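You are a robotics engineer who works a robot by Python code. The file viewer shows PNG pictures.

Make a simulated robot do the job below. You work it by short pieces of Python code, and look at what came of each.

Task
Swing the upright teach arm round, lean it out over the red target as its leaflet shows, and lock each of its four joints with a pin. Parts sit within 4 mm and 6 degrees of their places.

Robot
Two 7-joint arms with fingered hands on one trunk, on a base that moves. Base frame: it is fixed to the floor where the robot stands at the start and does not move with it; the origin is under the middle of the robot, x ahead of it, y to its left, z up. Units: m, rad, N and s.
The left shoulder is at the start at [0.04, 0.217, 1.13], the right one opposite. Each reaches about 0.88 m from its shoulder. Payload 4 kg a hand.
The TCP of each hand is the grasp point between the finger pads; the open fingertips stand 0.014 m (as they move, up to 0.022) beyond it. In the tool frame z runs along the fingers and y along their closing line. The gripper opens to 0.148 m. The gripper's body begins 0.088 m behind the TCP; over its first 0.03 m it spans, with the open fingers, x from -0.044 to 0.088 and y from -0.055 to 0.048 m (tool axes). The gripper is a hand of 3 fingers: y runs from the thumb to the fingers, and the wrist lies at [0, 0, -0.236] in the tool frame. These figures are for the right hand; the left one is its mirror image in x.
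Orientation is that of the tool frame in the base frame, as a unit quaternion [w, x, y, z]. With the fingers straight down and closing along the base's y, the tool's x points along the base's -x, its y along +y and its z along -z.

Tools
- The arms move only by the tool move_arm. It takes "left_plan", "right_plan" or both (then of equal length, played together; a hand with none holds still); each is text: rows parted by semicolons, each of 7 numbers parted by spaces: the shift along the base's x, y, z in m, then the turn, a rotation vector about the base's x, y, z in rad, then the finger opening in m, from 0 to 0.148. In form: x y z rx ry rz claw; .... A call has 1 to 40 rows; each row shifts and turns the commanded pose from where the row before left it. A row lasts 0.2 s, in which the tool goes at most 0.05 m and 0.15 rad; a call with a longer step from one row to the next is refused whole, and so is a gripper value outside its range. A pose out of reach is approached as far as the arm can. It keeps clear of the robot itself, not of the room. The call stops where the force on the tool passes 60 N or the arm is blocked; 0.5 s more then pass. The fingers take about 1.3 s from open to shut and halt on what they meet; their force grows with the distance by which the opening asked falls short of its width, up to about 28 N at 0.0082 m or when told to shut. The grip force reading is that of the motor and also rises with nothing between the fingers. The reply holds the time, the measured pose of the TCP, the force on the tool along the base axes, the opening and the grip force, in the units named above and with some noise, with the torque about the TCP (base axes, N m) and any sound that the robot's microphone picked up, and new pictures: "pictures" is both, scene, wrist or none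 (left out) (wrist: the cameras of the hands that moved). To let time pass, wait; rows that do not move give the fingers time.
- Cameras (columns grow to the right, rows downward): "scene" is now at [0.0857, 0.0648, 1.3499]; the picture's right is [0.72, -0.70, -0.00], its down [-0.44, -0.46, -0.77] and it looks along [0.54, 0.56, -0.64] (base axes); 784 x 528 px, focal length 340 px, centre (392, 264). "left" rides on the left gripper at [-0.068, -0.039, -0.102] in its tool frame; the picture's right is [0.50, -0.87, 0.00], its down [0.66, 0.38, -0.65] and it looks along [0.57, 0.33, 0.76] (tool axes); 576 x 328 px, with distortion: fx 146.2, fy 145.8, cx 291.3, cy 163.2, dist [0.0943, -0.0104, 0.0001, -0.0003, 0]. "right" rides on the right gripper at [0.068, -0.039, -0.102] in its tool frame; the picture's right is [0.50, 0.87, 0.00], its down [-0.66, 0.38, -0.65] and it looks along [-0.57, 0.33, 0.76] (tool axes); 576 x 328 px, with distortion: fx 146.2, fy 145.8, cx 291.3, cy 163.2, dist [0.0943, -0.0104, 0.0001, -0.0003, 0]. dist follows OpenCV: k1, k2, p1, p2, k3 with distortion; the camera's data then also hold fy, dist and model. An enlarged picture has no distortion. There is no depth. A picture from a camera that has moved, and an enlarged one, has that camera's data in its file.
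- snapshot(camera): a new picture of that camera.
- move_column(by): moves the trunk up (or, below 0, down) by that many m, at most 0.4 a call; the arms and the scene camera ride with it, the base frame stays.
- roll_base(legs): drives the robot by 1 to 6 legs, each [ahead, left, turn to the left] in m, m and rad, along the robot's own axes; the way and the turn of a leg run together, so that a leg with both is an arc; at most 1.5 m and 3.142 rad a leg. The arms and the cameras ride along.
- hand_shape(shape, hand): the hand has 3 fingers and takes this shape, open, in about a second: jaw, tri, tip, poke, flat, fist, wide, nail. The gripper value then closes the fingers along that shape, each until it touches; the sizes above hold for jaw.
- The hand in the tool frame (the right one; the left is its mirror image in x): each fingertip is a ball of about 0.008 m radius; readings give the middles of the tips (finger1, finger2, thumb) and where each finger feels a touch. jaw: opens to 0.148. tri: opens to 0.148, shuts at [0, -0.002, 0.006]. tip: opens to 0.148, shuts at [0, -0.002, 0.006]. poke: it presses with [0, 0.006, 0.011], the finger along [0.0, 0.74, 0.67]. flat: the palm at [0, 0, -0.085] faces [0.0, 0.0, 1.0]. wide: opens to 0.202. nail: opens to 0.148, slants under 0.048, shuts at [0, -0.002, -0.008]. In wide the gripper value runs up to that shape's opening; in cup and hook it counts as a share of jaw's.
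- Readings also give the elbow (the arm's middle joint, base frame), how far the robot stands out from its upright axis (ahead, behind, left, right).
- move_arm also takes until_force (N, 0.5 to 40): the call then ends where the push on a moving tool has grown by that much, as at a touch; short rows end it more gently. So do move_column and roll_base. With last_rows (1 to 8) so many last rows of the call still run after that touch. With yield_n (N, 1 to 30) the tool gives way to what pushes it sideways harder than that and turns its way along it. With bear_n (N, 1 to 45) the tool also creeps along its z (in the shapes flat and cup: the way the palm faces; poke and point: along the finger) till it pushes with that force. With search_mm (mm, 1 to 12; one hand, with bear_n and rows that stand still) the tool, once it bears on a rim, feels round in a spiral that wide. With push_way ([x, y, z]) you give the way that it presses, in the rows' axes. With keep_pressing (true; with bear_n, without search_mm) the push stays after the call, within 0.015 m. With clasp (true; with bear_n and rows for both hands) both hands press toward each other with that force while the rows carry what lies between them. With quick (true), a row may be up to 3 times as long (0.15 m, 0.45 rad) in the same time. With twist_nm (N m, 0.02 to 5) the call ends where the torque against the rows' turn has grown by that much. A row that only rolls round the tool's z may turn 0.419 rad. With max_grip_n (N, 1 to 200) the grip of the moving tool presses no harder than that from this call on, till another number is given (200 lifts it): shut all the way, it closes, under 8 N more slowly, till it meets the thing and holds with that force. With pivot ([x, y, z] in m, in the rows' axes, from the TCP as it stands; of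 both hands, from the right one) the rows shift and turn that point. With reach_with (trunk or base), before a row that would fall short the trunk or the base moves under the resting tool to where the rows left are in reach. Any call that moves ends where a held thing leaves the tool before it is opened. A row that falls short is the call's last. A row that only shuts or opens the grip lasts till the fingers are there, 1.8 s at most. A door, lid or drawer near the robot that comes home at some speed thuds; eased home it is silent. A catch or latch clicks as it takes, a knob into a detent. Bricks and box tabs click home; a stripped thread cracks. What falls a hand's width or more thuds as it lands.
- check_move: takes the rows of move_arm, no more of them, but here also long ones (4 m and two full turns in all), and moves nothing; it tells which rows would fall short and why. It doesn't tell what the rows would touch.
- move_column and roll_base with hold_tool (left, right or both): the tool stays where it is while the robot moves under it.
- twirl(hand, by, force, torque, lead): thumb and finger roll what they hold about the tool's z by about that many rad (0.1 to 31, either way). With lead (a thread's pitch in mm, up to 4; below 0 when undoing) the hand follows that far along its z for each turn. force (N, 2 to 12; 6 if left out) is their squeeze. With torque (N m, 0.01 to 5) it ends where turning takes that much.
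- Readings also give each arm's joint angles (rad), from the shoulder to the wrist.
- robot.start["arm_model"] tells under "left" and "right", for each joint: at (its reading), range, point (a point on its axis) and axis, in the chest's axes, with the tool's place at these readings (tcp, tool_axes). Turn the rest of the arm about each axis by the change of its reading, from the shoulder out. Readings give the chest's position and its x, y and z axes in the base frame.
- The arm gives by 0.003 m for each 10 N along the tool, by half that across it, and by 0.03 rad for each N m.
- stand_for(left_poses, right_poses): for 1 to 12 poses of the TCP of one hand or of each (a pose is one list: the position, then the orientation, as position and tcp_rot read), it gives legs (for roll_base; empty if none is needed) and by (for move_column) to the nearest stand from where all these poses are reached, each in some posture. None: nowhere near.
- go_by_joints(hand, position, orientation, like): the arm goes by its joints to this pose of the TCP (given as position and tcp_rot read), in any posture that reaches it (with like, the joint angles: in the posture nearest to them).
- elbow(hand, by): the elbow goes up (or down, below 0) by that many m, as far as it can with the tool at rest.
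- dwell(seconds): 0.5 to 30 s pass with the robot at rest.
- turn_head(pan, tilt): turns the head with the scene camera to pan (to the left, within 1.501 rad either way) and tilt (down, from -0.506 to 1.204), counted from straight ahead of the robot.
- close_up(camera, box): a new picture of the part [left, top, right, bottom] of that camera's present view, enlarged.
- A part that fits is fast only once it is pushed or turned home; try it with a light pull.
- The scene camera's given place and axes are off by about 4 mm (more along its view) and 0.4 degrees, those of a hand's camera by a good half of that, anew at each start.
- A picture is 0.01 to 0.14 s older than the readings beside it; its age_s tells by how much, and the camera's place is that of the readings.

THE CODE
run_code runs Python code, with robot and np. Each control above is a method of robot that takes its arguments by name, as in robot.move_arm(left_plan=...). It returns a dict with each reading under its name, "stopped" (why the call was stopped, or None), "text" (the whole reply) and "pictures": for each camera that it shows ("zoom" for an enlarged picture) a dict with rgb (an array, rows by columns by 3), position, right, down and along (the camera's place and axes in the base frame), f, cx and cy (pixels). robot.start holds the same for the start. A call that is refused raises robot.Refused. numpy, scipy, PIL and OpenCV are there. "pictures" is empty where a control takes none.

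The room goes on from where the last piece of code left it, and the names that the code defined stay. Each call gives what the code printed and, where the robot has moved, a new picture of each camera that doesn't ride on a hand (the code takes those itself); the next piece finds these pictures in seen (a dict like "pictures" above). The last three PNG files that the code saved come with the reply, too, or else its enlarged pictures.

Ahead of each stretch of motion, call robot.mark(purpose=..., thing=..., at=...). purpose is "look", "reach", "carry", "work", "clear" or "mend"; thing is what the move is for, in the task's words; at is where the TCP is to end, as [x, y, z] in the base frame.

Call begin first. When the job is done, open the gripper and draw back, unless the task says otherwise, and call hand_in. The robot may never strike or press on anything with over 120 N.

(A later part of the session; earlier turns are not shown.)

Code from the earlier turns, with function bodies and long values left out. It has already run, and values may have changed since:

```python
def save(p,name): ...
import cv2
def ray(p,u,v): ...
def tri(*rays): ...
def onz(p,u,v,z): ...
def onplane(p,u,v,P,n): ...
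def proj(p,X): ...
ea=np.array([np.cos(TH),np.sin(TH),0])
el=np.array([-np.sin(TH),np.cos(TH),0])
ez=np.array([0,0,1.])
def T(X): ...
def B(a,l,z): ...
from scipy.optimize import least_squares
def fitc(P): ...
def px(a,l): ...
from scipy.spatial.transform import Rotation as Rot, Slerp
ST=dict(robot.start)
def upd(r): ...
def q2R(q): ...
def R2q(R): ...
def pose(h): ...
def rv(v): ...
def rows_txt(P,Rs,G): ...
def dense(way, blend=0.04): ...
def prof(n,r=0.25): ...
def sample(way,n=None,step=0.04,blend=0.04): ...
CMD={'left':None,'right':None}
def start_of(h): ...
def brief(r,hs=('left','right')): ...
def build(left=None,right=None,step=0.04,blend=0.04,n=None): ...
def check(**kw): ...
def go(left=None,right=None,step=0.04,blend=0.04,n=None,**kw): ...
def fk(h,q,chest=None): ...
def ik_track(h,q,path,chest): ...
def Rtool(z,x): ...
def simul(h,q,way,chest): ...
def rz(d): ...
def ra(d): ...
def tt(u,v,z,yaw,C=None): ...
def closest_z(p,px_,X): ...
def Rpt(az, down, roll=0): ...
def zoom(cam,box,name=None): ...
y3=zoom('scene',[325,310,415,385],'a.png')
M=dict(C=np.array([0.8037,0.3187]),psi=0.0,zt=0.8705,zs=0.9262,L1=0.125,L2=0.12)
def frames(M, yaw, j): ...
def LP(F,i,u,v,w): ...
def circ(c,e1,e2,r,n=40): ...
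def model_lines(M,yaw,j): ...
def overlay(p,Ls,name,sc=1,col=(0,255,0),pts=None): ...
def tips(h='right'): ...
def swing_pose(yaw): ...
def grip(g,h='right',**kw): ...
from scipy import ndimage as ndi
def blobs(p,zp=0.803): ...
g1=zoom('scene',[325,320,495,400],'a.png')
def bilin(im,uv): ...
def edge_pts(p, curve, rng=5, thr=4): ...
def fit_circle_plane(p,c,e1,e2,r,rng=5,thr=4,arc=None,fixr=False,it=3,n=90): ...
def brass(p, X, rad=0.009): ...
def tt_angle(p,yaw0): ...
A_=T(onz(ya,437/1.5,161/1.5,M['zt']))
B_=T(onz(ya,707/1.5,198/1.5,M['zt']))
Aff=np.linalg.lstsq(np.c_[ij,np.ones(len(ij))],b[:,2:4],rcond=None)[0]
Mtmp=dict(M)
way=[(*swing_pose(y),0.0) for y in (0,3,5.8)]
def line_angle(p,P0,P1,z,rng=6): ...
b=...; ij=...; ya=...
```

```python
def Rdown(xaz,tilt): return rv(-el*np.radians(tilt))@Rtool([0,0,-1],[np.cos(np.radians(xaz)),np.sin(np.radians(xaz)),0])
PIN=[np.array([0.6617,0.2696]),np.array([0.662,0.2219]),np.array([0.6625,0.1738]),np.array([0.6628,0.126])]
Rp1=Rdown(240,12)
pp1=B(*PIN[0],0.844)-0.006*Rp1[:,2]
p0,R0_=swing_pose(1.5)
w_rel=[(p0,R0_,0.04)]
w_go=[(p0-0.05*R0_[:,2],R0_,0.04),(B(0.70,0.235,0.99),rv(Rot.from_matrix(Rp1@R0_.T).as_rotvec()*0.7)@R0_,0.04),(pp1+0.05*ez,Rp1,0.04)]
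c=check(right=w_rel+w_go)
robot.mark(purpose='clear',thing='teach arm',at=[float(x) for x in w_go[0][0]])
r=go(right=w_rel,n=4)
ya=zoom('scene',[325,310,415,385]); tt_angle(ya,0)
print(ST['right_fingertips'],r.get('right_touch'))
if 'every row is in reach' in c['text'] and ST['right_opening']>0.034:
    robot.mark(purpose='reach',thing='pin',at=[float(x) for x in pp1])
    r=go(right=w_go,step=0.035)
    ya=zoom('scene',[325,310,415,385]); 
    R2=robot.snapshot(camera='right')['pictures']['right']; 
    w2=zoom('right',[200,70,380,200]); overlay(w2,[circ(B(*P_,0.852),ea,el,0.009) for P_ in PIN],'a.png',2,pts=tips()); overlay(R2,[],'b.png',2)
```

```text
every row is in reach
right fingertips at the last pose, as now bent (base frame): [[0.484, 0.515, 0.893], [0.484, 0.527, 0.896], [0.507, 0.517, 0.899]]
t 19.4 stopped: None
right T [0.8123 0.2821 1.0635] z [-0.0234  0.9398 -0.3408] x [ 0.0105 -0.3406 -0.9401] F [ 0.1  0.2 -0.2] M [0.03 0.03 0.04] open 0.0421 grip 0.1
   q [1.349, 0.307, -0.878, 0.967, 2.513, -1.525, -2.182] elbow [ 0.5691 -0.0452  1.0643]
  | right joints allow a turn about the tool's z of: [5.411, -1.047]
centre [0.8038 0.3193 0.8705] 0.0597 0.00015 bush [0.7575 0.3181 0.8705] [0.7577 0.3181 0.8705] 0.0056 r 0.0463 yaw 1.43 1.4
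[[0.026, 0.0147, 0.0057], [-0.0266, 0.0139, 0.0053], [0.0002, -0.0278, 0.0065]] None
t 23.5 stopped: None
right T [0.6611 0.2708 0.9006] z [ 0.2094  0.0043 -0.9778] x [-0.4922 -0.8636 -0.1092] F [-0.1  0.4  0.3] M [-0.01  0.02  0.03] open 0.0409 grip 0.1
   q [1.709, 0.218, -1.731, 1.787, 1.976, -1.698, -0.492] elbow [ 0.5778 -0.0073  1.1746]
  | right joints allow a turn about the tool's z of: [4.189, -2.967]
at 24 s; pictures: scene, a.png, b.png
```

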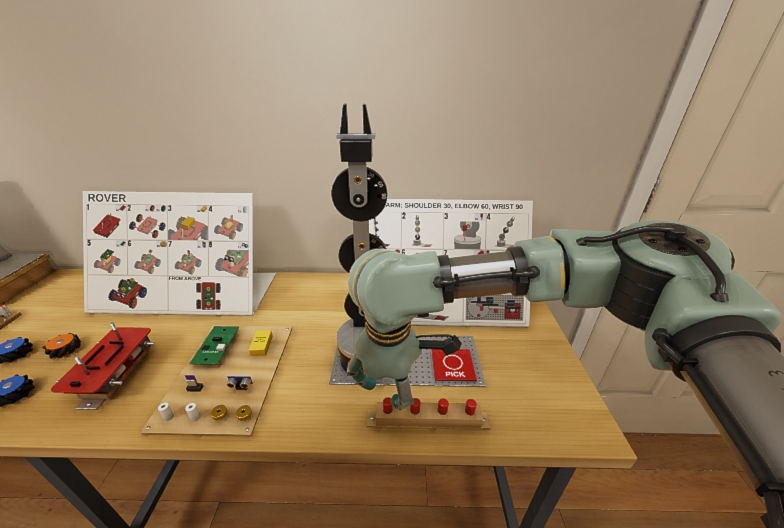

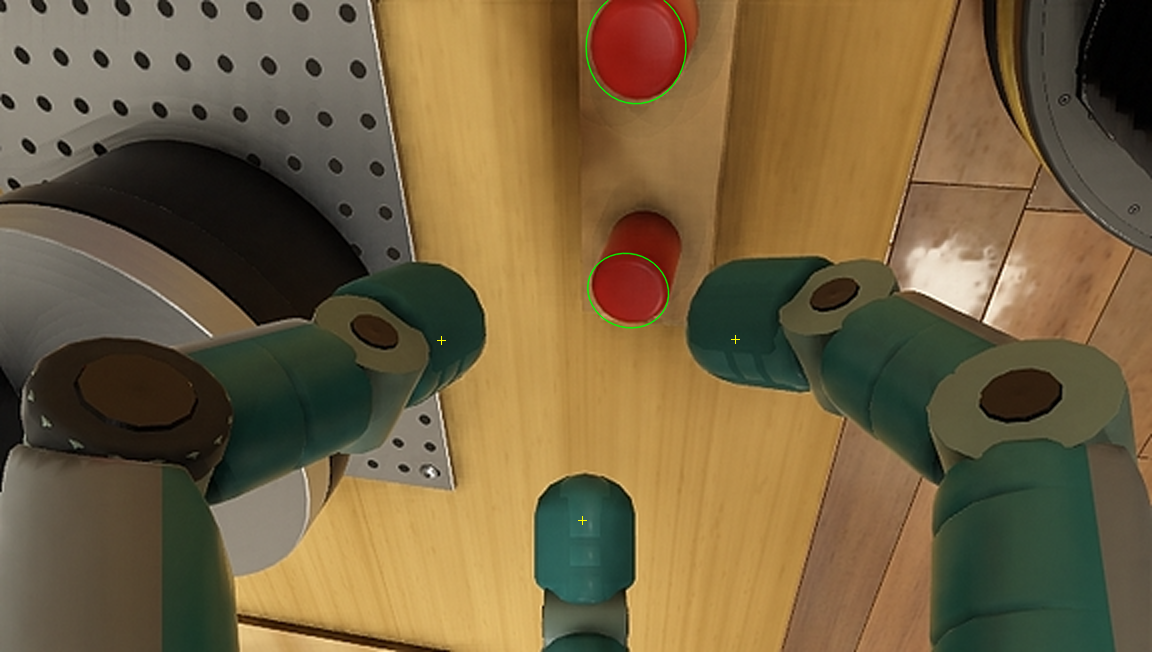

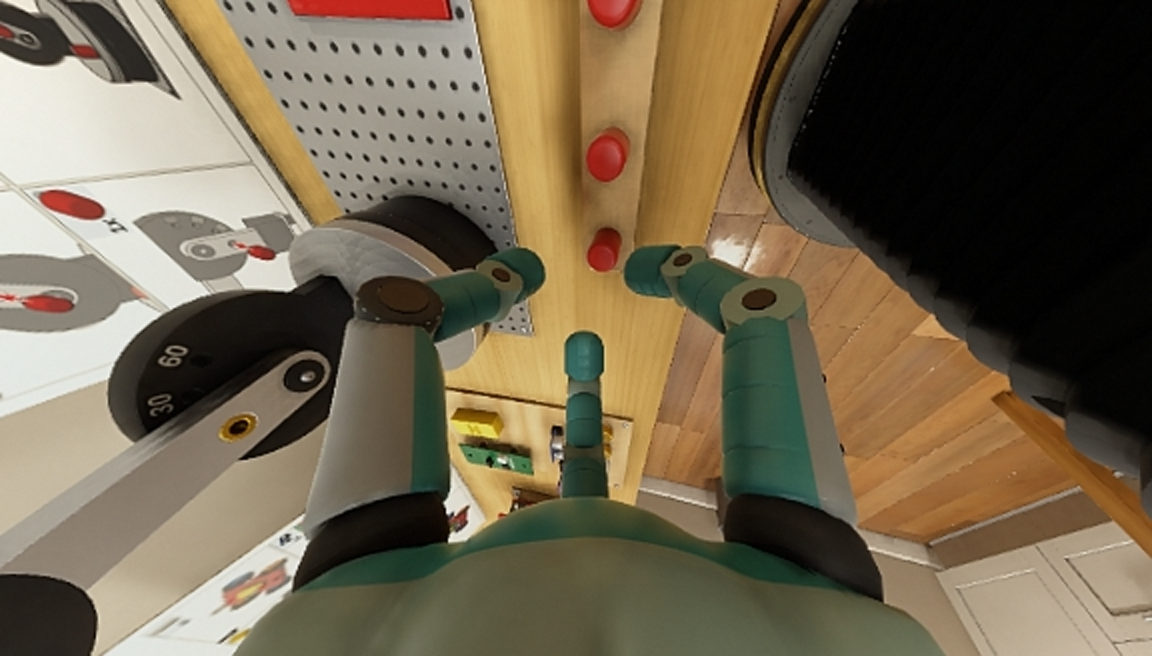

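```python
r=go(right=[(pp1,Rp1,0.036)],step=0.018)
w3=zoom('right',[230,110,350,210]); overlay(w3,[circ(B(*PIN[0],z),ea,el,0.009) for z in (.852,.828)],'a.png',2,pts=tips())
y5=zoom('scene',[350,360,440,435]); overlay(y5,[circ(B(*PIN[0],z),ea,el,0.009) for z in (.852,.828)],'b.png',1,pts=tips())
```

```text
t 24.9 stopped: None
right T [0.6598 0.2704 0.8493] z [ 0.2071 -0.0005 -0.9783] x [-0.4917 -0.8646 -0.1036] F [-0.5  0.1 -0.4] M [0.04 0.01 0.01] open 0.035 grip 0.0
   q [1.607, 0.211, -1.766, 1.773, 1.85, -1.656, -0.494] elbow [ 0.5809 -0.0041  1.1328]
  | right joints allow a turn about the tool's z of: [3.665, -2.618]
at 25 s; pictures: scene, a.png, b.png
```

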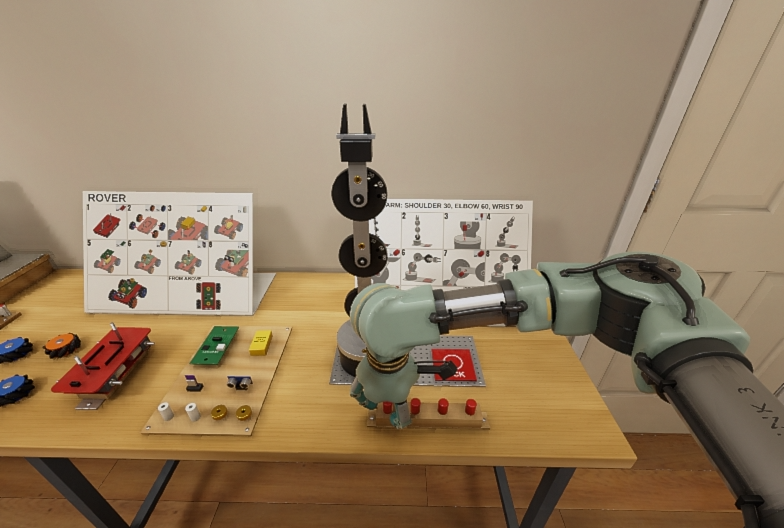

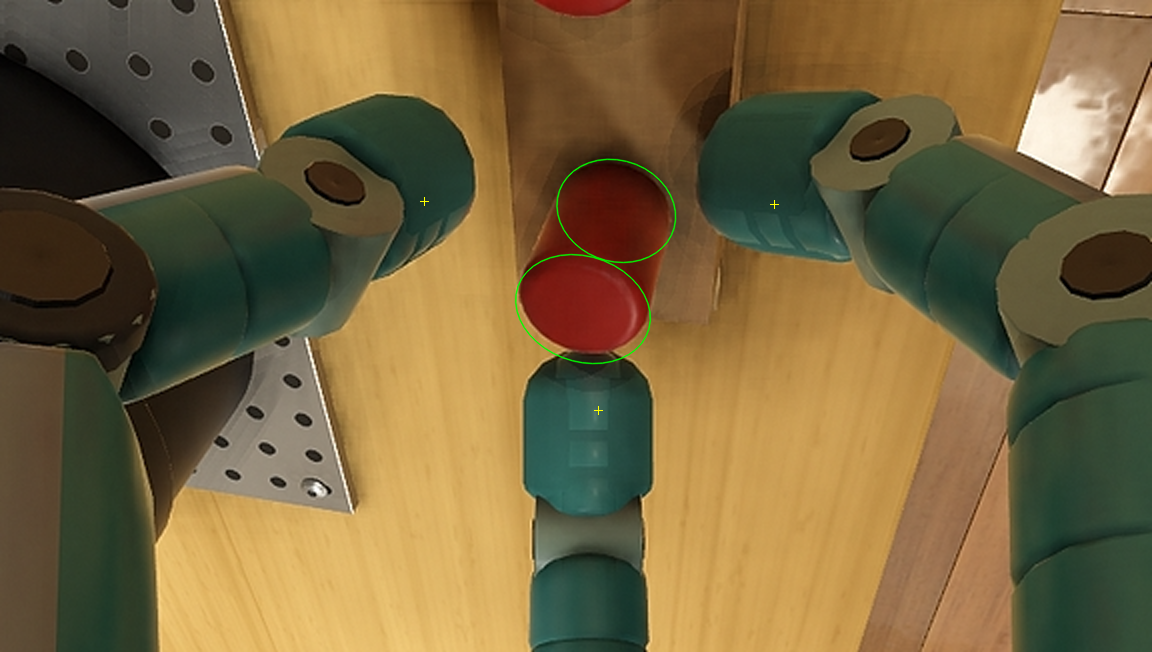

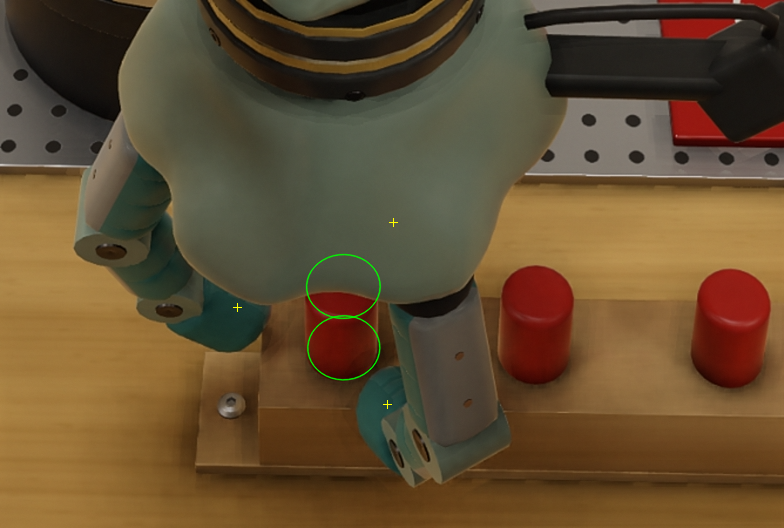

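```python
r=grip(0.0,max_grip_n=22)
r=upd(robot.dwell(seconds=0.5)); brief(r,('right',)); print(ST['right_fingertips'])
w4=zoom('right',[245,120,335,195]); overlay(w4,[circ(B(*PIN[0],z),ea,el,0.009) for z in (.852,.828)],'a.png',2,pts=tips())
```

```text
t 26.4 stopped: None
right T [0.6593 0.2702 0.8489] z [ 0.2026  0.0003 -0.9793] x [-0.4909 -0.8653 -0.1018] F [-1.1 -0.3 -0.1] M [-0.01  0.02  0.01] open 0.0147 grip 21.6
   q [1.606, 0.211, -1.766, 1.773, 1.852, -1.656, -0.496] elbow [ 0.5809 -0.0041  1.1328]
  | left_mean force: [-0.08, -0.04, 0.26]
  | right_mean force: [-0.24, -0.17, 0.18]
  | right_touch: [[0.0069, 0.0049, 0.0056], [-0.009, 0.0052, 0.0051], [-0.0013, -0.0089, 0.0033]]
  | right joints allow a turn about the tool's z of: [3.665, -2.618]
[[0.0118, 0.0059, 0.0068], [-0.0137, 0.0075, 0.0045], [-0.0002, -0.0137, 0.005]]
t 26.9 stopped: None
right T [0.6594 0.2703 0.849 ] z [ 0.2026  0.0003 -0.9793] x [-0.4909 -0.8653 -0.1018] F [-1.4 -0.7  0.2] M [ 0.    0.03 -0.01] open 0.0144 grip 22.1
   q [1.606, 0.211, -1.766, 1.773, 1.852, -1.656, -0.496] elbow [ 0.5809 -0.0041  1.1328]
  | left_mean force: [-0.05, -0.09, 0.3]
  | right_mean force: [-1.15, -0.44, 0.0]
  | right_touch: [[0.0072, 0.0048, 0.0058], [-0.0085, 0.0044, 0.0049], [-0.0013, -0.0091, 0.0042]]
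[[0.0118, 0.0059, 0.0068], [-0.0137, 0.0075, 0.0045], [-0.0002, -0.0137, 0.005]]
at 27 s; pictures: scene, a.png
```

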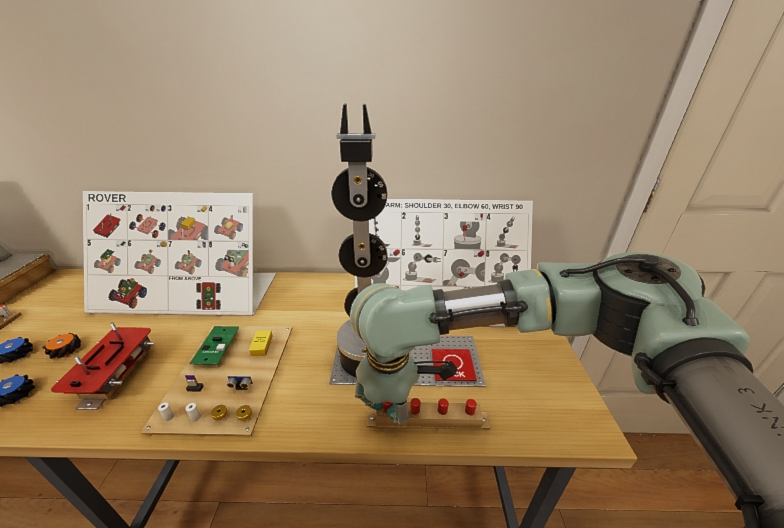

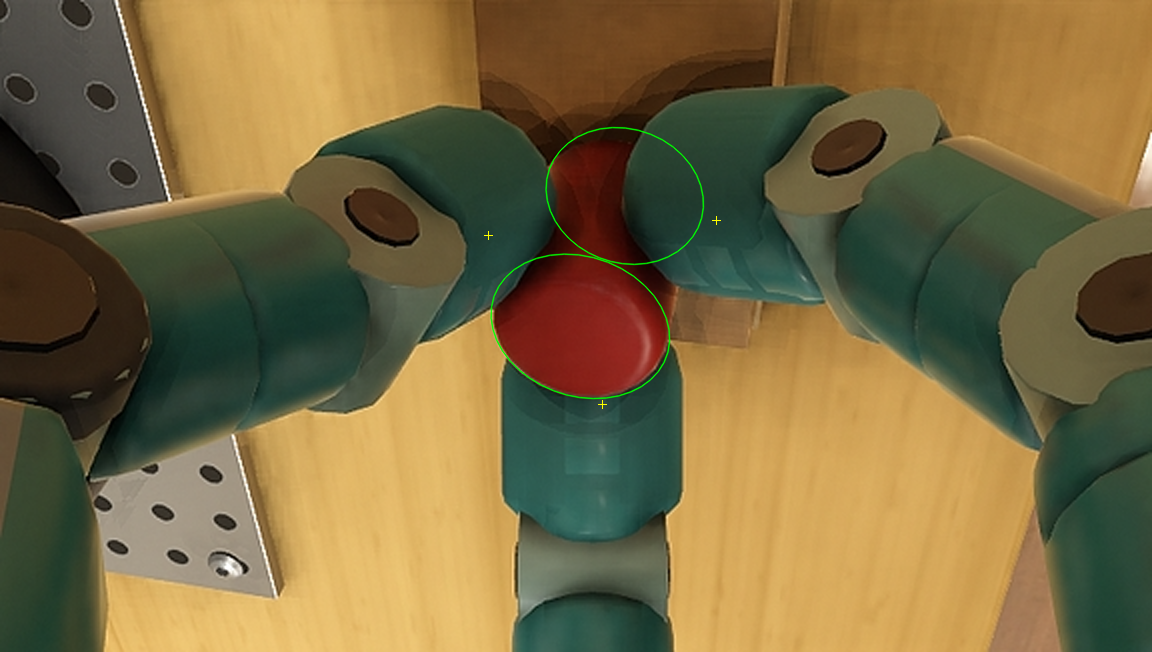

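```python
pgrasp,Rgrasp=pose('right')
robot.mark(purpose='carry',thing='pin',at=[float(x) for x in pp1+B(0.7577,0.3181,0.8705)-B(*PIN[0],0.828)])
r=go(right=[(pp1+0.075*ez,Rp1,0.0)],step=0.016)
print(ST['right_fingertips'])
dp=pose('right')[0]-pgrasp
Lp=[circ(B(*PIN[0],z)+dp,ea,el,0.009) for z in (.852,.828)]+[np.array([B(*PIN[0],.828)+dp,B(*PIN[0],.803)+dp])]
w5=zoom('right',[245,110,335,190]); overlay(w5,Lp,'a.png',2,pts=tips())
uv=proj(robot.snapshot(camera='scene')['pictures']['scene'],B(*PIN[0],.82)+dp)[0]
y6=zoom('scene',[uv[0]-45,uv[1]-35,uv[0]+45,uv[1]+35]); overlay(y6,Lp,'b.png',1.5,pts=tips())
```

```text
t 28.7 stopped: None
right T [0.6605 0.27   0.9263] z [ 0.2045  0.0009 -0.9789] x [-0.4906 -0.8652 -0.1033] F [ 0.2  0.  -0.1] M [ 0.04  0.02 -0.01] open 0.0145 grip 21.7
   q [1.766, 0.218, -1.723, 1.782, 2.044, -1.71, -0.504] elbow [ 0.5729 -0.0053  1.1971]
  | right_touch: [[0.0069, 0.0048, 0.0056], [-0.0094, 0.005, 0.0055], [-0.001, -0.0083, 0.0037]]
  | right joints allow a turn about the tool's z of: [4.189, -2.967]
[[0.0118, 0.0059, 0.0068], [-0.0137, 0.0075, 0.0045], [-0.0002, -0.0137, 0.005]]
at 29 s; pictures: scene, a.png, b.png
```

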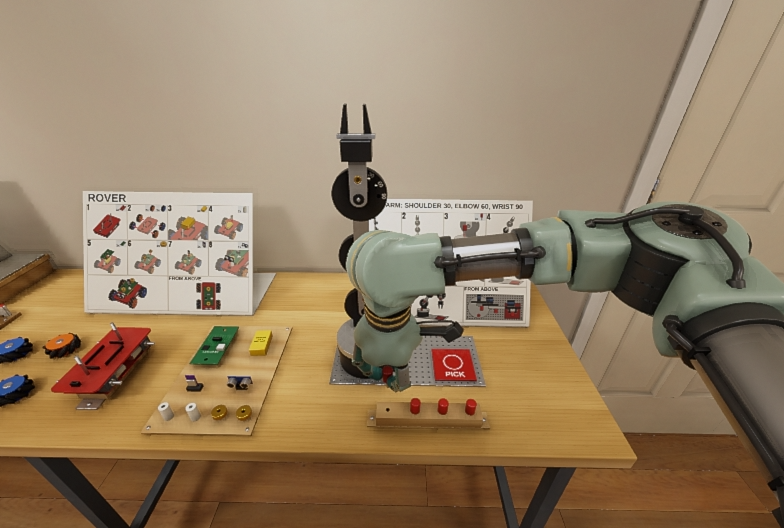

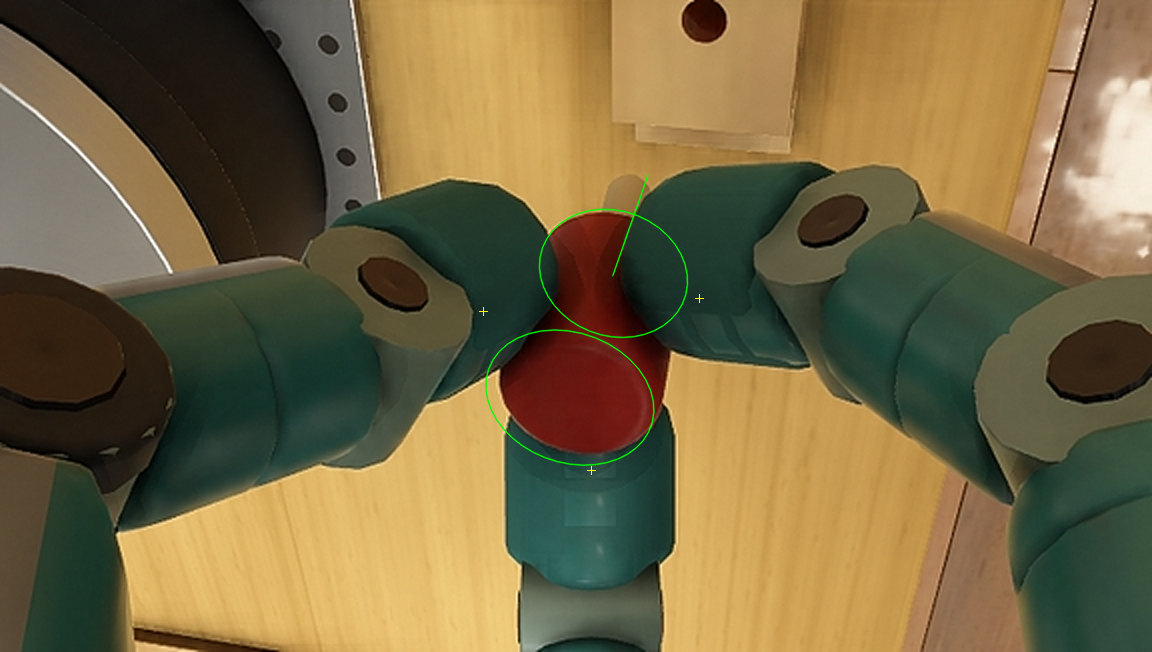

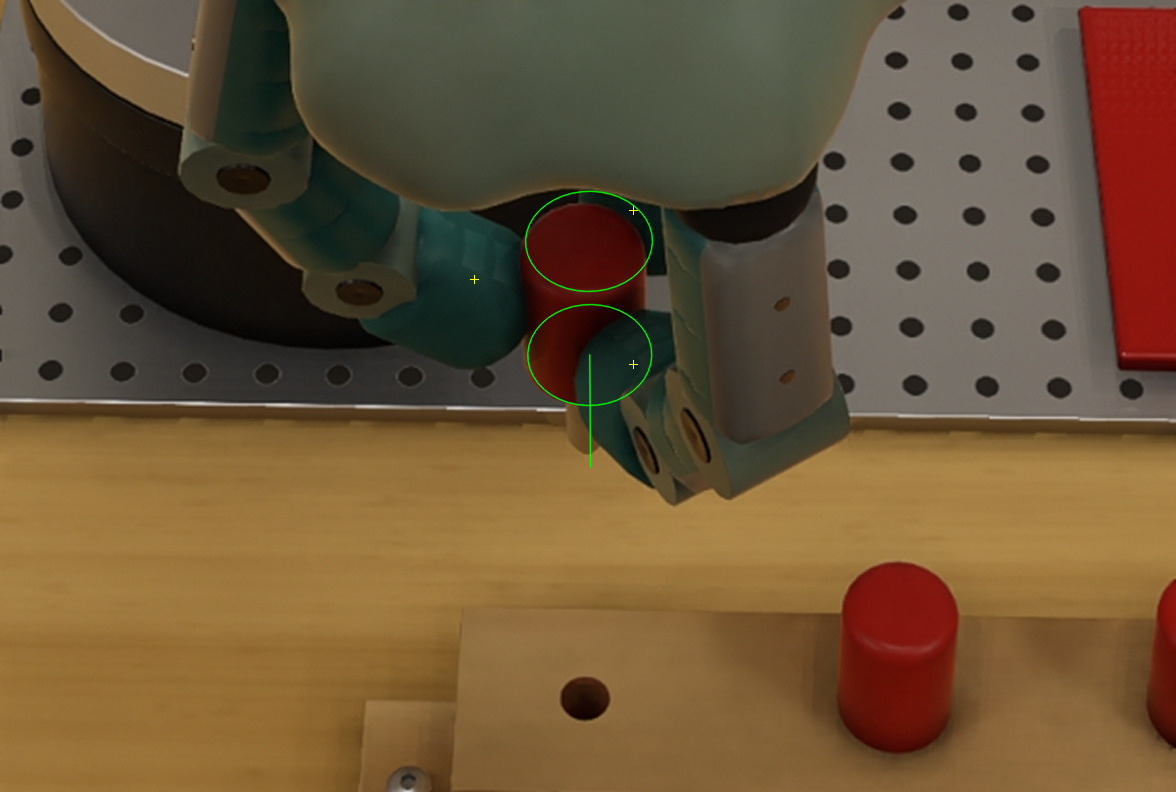

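```python
def pin_lines(Hb,s,Ls_=0.023):
    # Hb: centre of the head's underside, s: direction of the shaft
    s=s/np.linalg.norm(s); e1=np.cross(s,[0.3,0.8,0.52]);e1/=np.linalg.norm(e1);e2=np.cross(s,e1)
    return [circ(Hb-s*0.024,e1,e2,0.007),circ(Hb-s*0.022,e1,e2,0.009),circ(Hb-s*0.001,e1,e2,0.009),circ(Hb+s*(Ls_-0.002),e1,e2,0.003),circ(Hb+s*Ls_,e1,e2,0.0015),np.array([Hb-s*.024,Hb+s*Ls_])]
tipc,e1_=tri(ray(y6,587/1.5,436/1.5),ray(w5,627/2,196/2)); topc,e2_=tri(ray(y6,584/1.5,246/1.5),ray(w5,580/2,397/2))
print(T(tipc),e1_,T(topc),e2_,np.linalg.norm(tipc-topc),T((tipc-topc)/np.linalg.norm(tipc-topc)))
print('rack hole',[T(x) if i==0 else x for i,x in enumerate(tri(ray(y6,585/1.5,698/1.5),ray(w5,704/2,20/2)))])
w6=zoom('right',[265,120,320,185],'a.png')
y7=zoom('scene',[uv[0]-30,uv[1]-25,uv[0]+30,uv[1]+20],'b.png')
print(w6['f'],w6['rgb'].shape,y7['f'])
```

```text
[0.6645 0.2699 0.8853] [0.0002107154512001644, 0.00021071545120039114] [0.6619 0.2697 0.9285] [0.000339202925580963, 0.00033920292558108897] 0.04333232194610969 [ 0.0586  0.0039 -0.9983]
rack hole [array([0.6626, 0.2701, 0.8252]), [0.000257435543807153, 0.00025743554380715765]]
736.5 (326, 576, 3) 3989.1
at 29 s; pictures: a.png, b.png
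```

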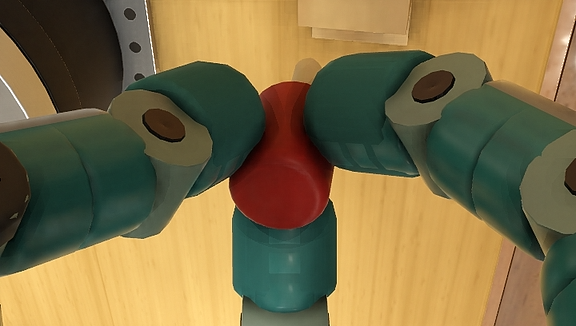

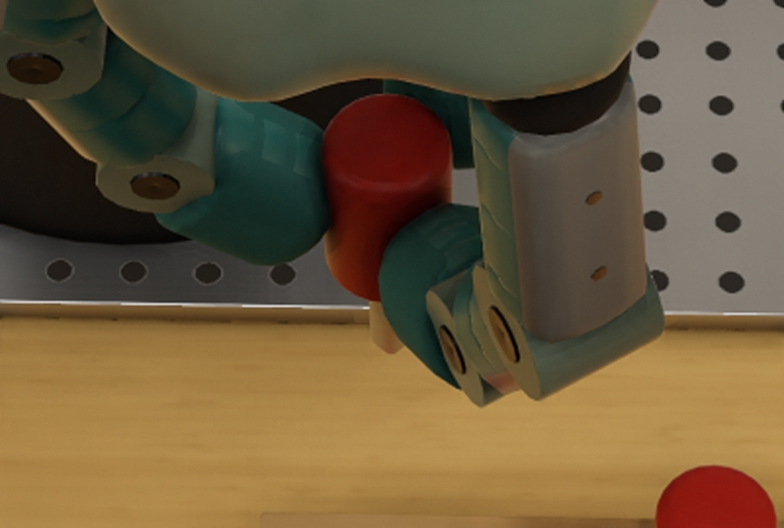

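```python
pc,Rc=pose('right')
tip_t=Rc.T@(tipc-pc); s_t=Rc.T@((tipc-topc)/np.linalg.norm(tipc-topc)); print(tip_t,s_t)
Rh1=rv(el*np.radians(3.2))@Rp1
hole0=B(0.7580,0.3181,0.8705)
ph=hole0+0.009*ez-Rh1@tip_t
r=go(right=[(ph+B(-0.02,-0.008,0.008),Rh1,0.0),(ph,Rh1,0.0)],step=0.025,blend=0.03)
S=robot.snapshot(camera='scene')['pictures']['scene']; uv=proj(S,hole0+0.015*ez)[0]
y8=zoom('scene',[uv[0]-40,uv[1]-30,uv[0]+40,uv[1]+24],'b.png')
w7=zoom('right',[265,110,325,185]); overlay(w7,[],'a.png',2)
```

```text
[0.0024 0.0039 0.041 ] [0.071  0.1285 0.9892]
t 30.4 stopped: None
right T [0.7572 0.3204 0.9207] z [ 0.1514  0.0048 -0.9885] x [-0.4938 -0.8659 -0.0798] F [ 0.3  1.1 -0.1] M [ 0.01  0.   -0.01] open 0.0145 grip 21.6
   q [1.67, -0.003, -1.649, 1.145, 2.105, -1.778, -0.89] elbow [0.5801 0.0754 1.1613]
  | right_touch: [[0.0069, 0.0044, 0.0056], [-0.0095, 0.0053, 0.0048], [-0.0013, -0.0076, 0.0033]]
  | right joints allow a turn about the tool's z of: [4.363, -2.269]
at 30 s; pictures: scene, b.png, a.png
```

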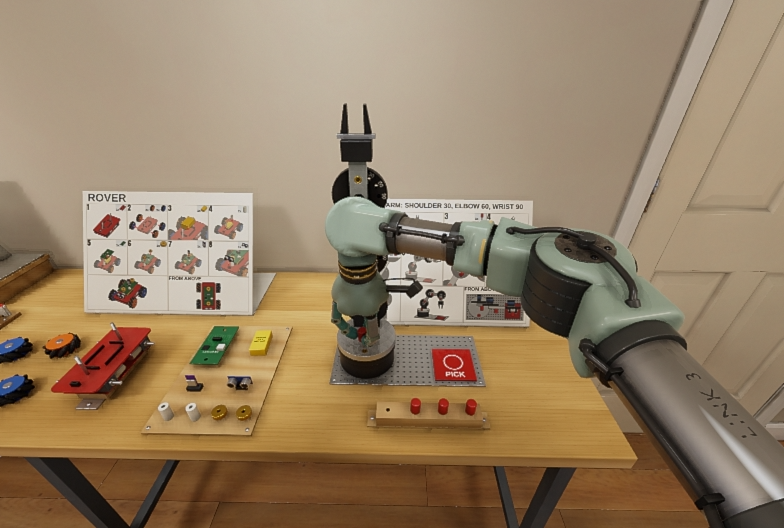

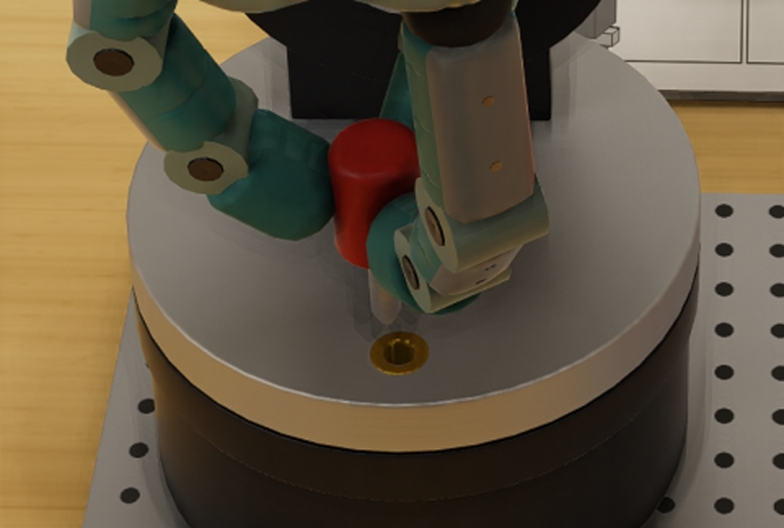

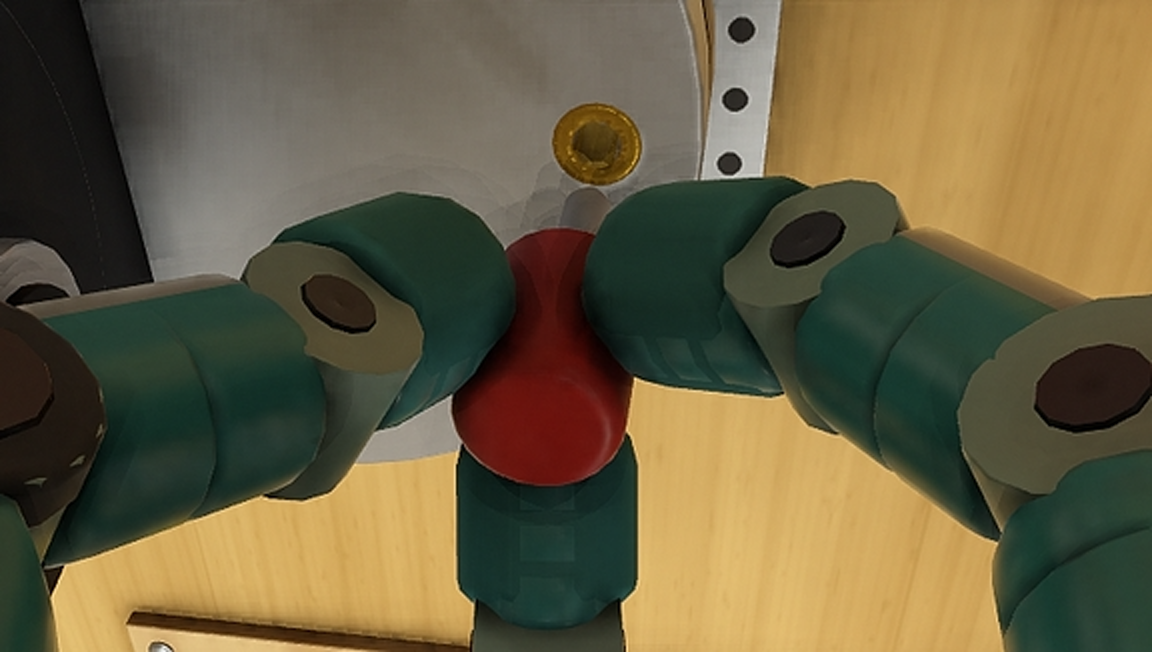

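```python
tipc,e1_=tri(ray(y8,385,311),ray(w7,585/2,208/2)); hole,e2_=tri(ray(y8,399,353),ray(w7,597/2,144/2)); topc,e3_=tri(ray(y8,373,151),ray(w7,538/2,424/2))
print(T(tipc),e1_,T(hole),e2_,T(topc),e3_,T((tipc-topc)/np.linalg.norm(tipc-topc)),T(hole-tipc),T(CMD['right'][0]))
```

```text
[0.7571 0.3203 0.882 ] [5.919254132679961e-05, 5.9192541326897504e-05] [0.7572 0.3179 0.8703] [0.00015038923552308003, 0.00015038923552304235] [0.7566 0.3206 0.9242] [0.0001856296605433277, 0.0001856296605436553] [ 0.013  -0.0062 -0.9999] [ 0.0001 -0.0024 -0.0117] [0.7562 0.3182 0.9207]
at 30 s; pictures: none, as the robot has not moved
```

```python
robot.mark(purpose='work',thing='pin',at=[float(x) for x in CMD['right'][0]+B(0,-0.002,-0.031)])
r=go(right=[(CMD['right'][0]+B(0.0001,-0.0019,-0.0075),Rh1,0.0)],n=3)
y8=zoom('scene',[uv[0]-40,uv[1]-30,uv[0]+40,uv[1]+24],'b.png')
w7=zoom('right',[265,110,325,185]); overlay(w7,[],'a.png',2); print(T(CMD['right'][0]))
```

```text
t 31.3 stopped: None
right T [0.756  0.3173 0.9129] z [ 0.1514  0.0048 -0.9885] x [-0.4938 -0.8659 -0.0798] F [ 0.3 -1.   0.4] M [-0.02  0.02 -0.01] open 0.0145 grip 21.9
   q [1.658, 0.005, -1.653, 1.157, 2.089, -1.766, -0.888] elbow [0.577  0.0717 1.1587]
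  | right_touch: [[0.0071, 0.0052, 0.0057], [-0.0095, 0.0048, 0.0048], [-0.0009, -0.008, 0.0038]]
  | right joints allow a turn about the tool's z of: [4.363, -2.269]
[0.7563 0.3163 0.9132]
at 31 s; pictures: scene, b.png, a.png
```

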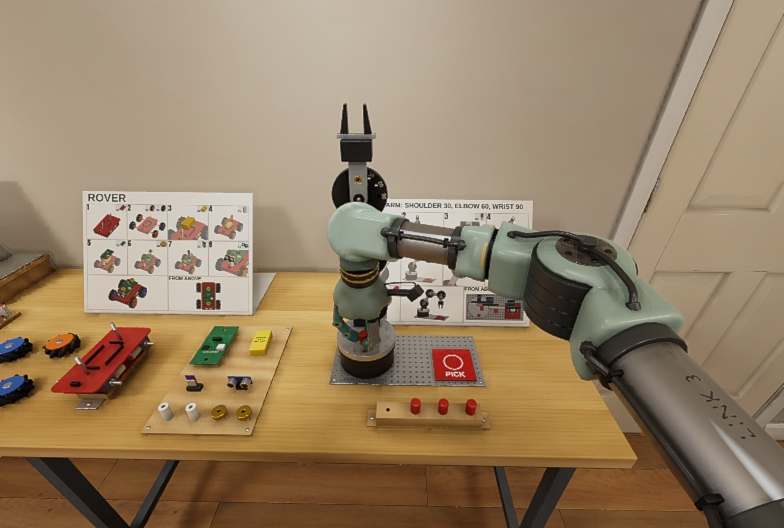

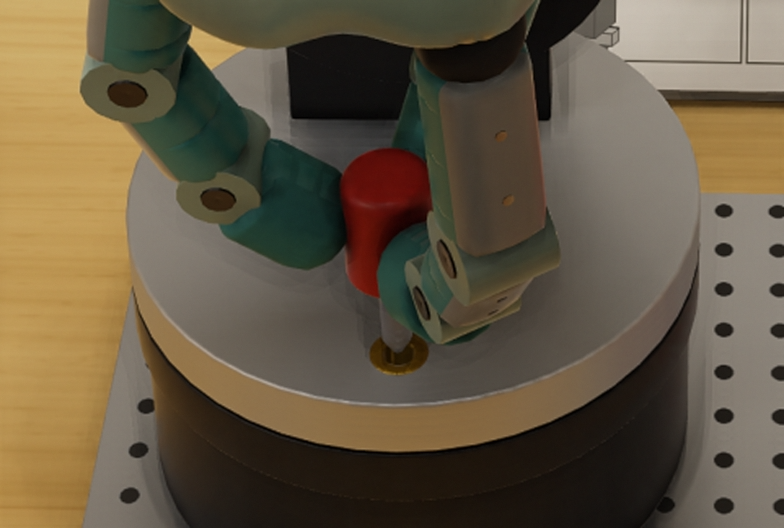

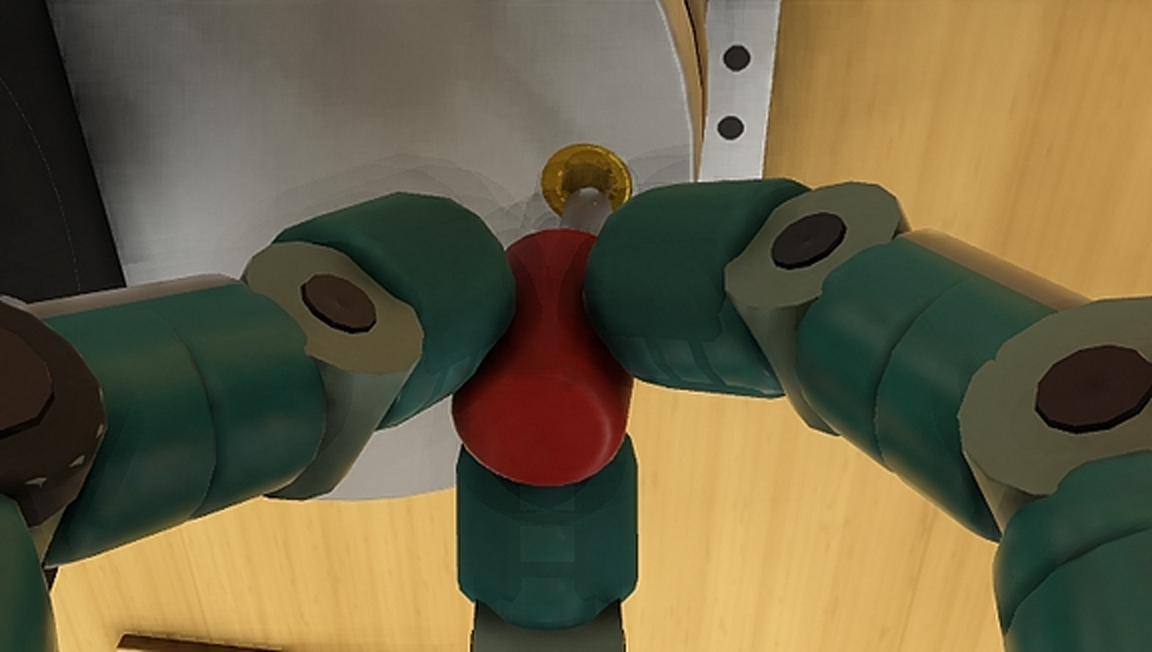

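```python
tipc,e1_=tri(ray(y8,396,339),ray(w7,585/2,208/2)); hole,e2_=tri(ray(y8,399,353),ray(w7,587/2,184/2))
d=T(hole-tipc); print(T(tipc),e1_,T(hole),e2_,d)
c0=CMD['right'][0]+B(np.clip(d[0],-.001,.001),np.clip(d[1],-.001,.001),0)
r=go(right=[(c0-0.002*ez,Rh1,0.0),(c0-0.027*ez,Rh1,0.0)],n=9,blend=0,until_force=14)
print(ST['right_fingertips'])
y8=zoom('scene',[uv[0]-40,uv[1]-30,uv[0]+40,uv[1]+24],'b.png')
w7=zoom('right',[265,110,325,185]); overlay(w7,[],'a.png',2)
```

```text
[0.7576 0.3177 0.8729] [0.0011628901627008506, 0.0011628901627009239] [0.758  0.3171 0.8684] [0.0014180924376947124, 0.001418092437694732] [ 0.0004 -0.0006 -0.0045]
t 33.3 stopped: None
right T [0.7571 0.3176 0.8933] z [ 0.154   0.0096 -0.988 ] x [-0.4957 -0.8643 -0.0856] F [-0.6  0.8 10.2] M [ 0.04  0.   -0.03] open 0.0149 grip 21.8
   q [1.618, 0.007, -1.656, 1.157, 2.039, -1.735, -0.901] elbow [0.5813 0.0683 1.1433]
  | right_touch: [[0.0056, 0.0046, 0.0053], [-0.0089, 0.0048, 0.0049], [-0.0007, -0.0078, 0.0046]]
  | right joints allow a turn about the tool's z of: [4.363, -2.269]
[[0.0115, 0.0075, 0.0048], [-0.0148, 0.007, 0.0046], [-0.0002, -0.0137, 0.005]]
at 33 s; pictures: scene, b.png, a.png
```

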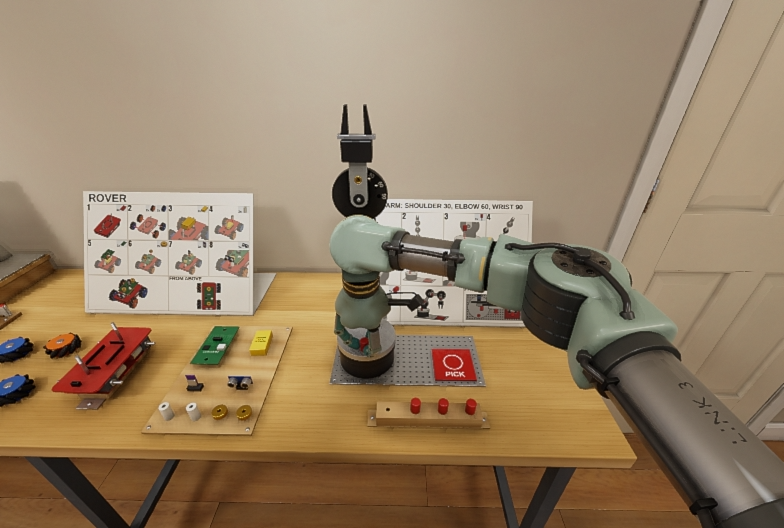

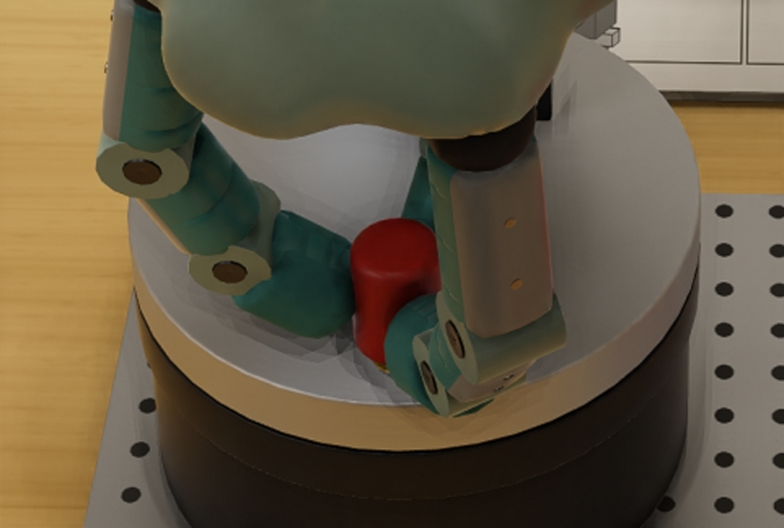

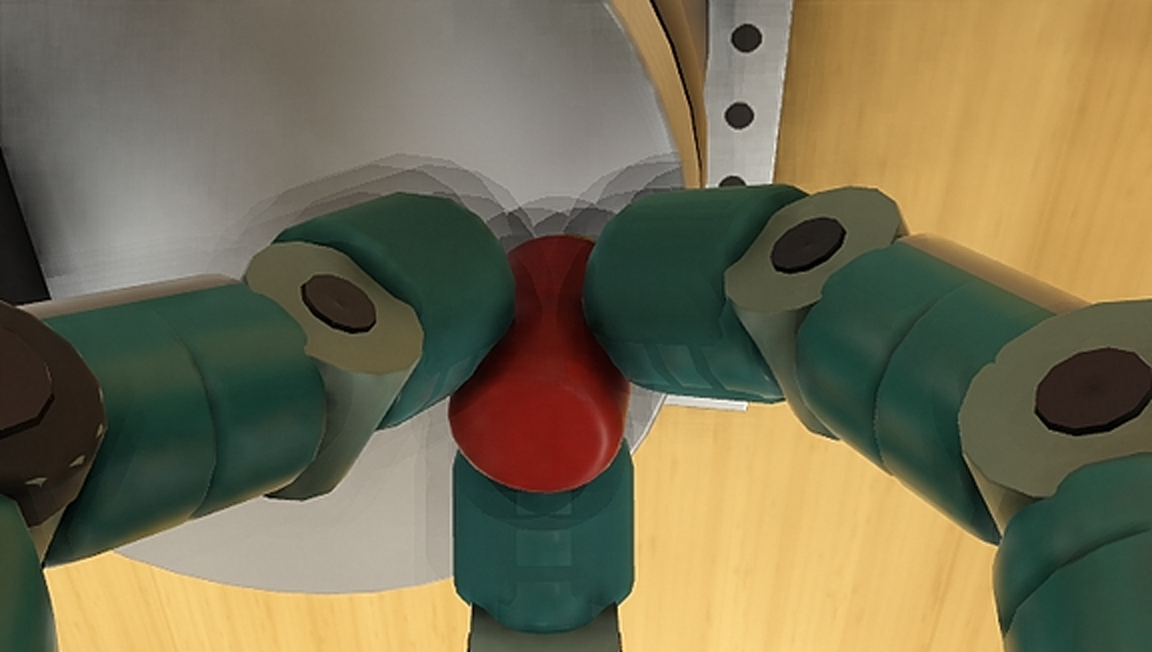

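```python
topc,e3_=tri(ray(y8,396,249),ray(w7,535/2,430/2)); print(T(topc),e3_)
y9=zoom('scene',[uv[0]-22,uv[1]-10,uv[0]+22,uv[1]+20]); overlay(y9,[],'a.png',1.5)
overlay(y9,[circ(B(0.7577,0.3181,z),ea,el,0.009) for z in (0.8705,0.8945)],'b.png',1.5)
y10=zoom('scene',[400,390,460,425]); overlay(y10,[circ(B(*PIN[1],z),ea,el,0.009) for z in (0.8265,0.8505)],'c.png',1.5)
```

```text
[0.7594 0.318  0.8963] [4.956604993851357e-05, 4.9566049938642305e-05]
at 33 s; pictures: a.png, b.png, c.png
```

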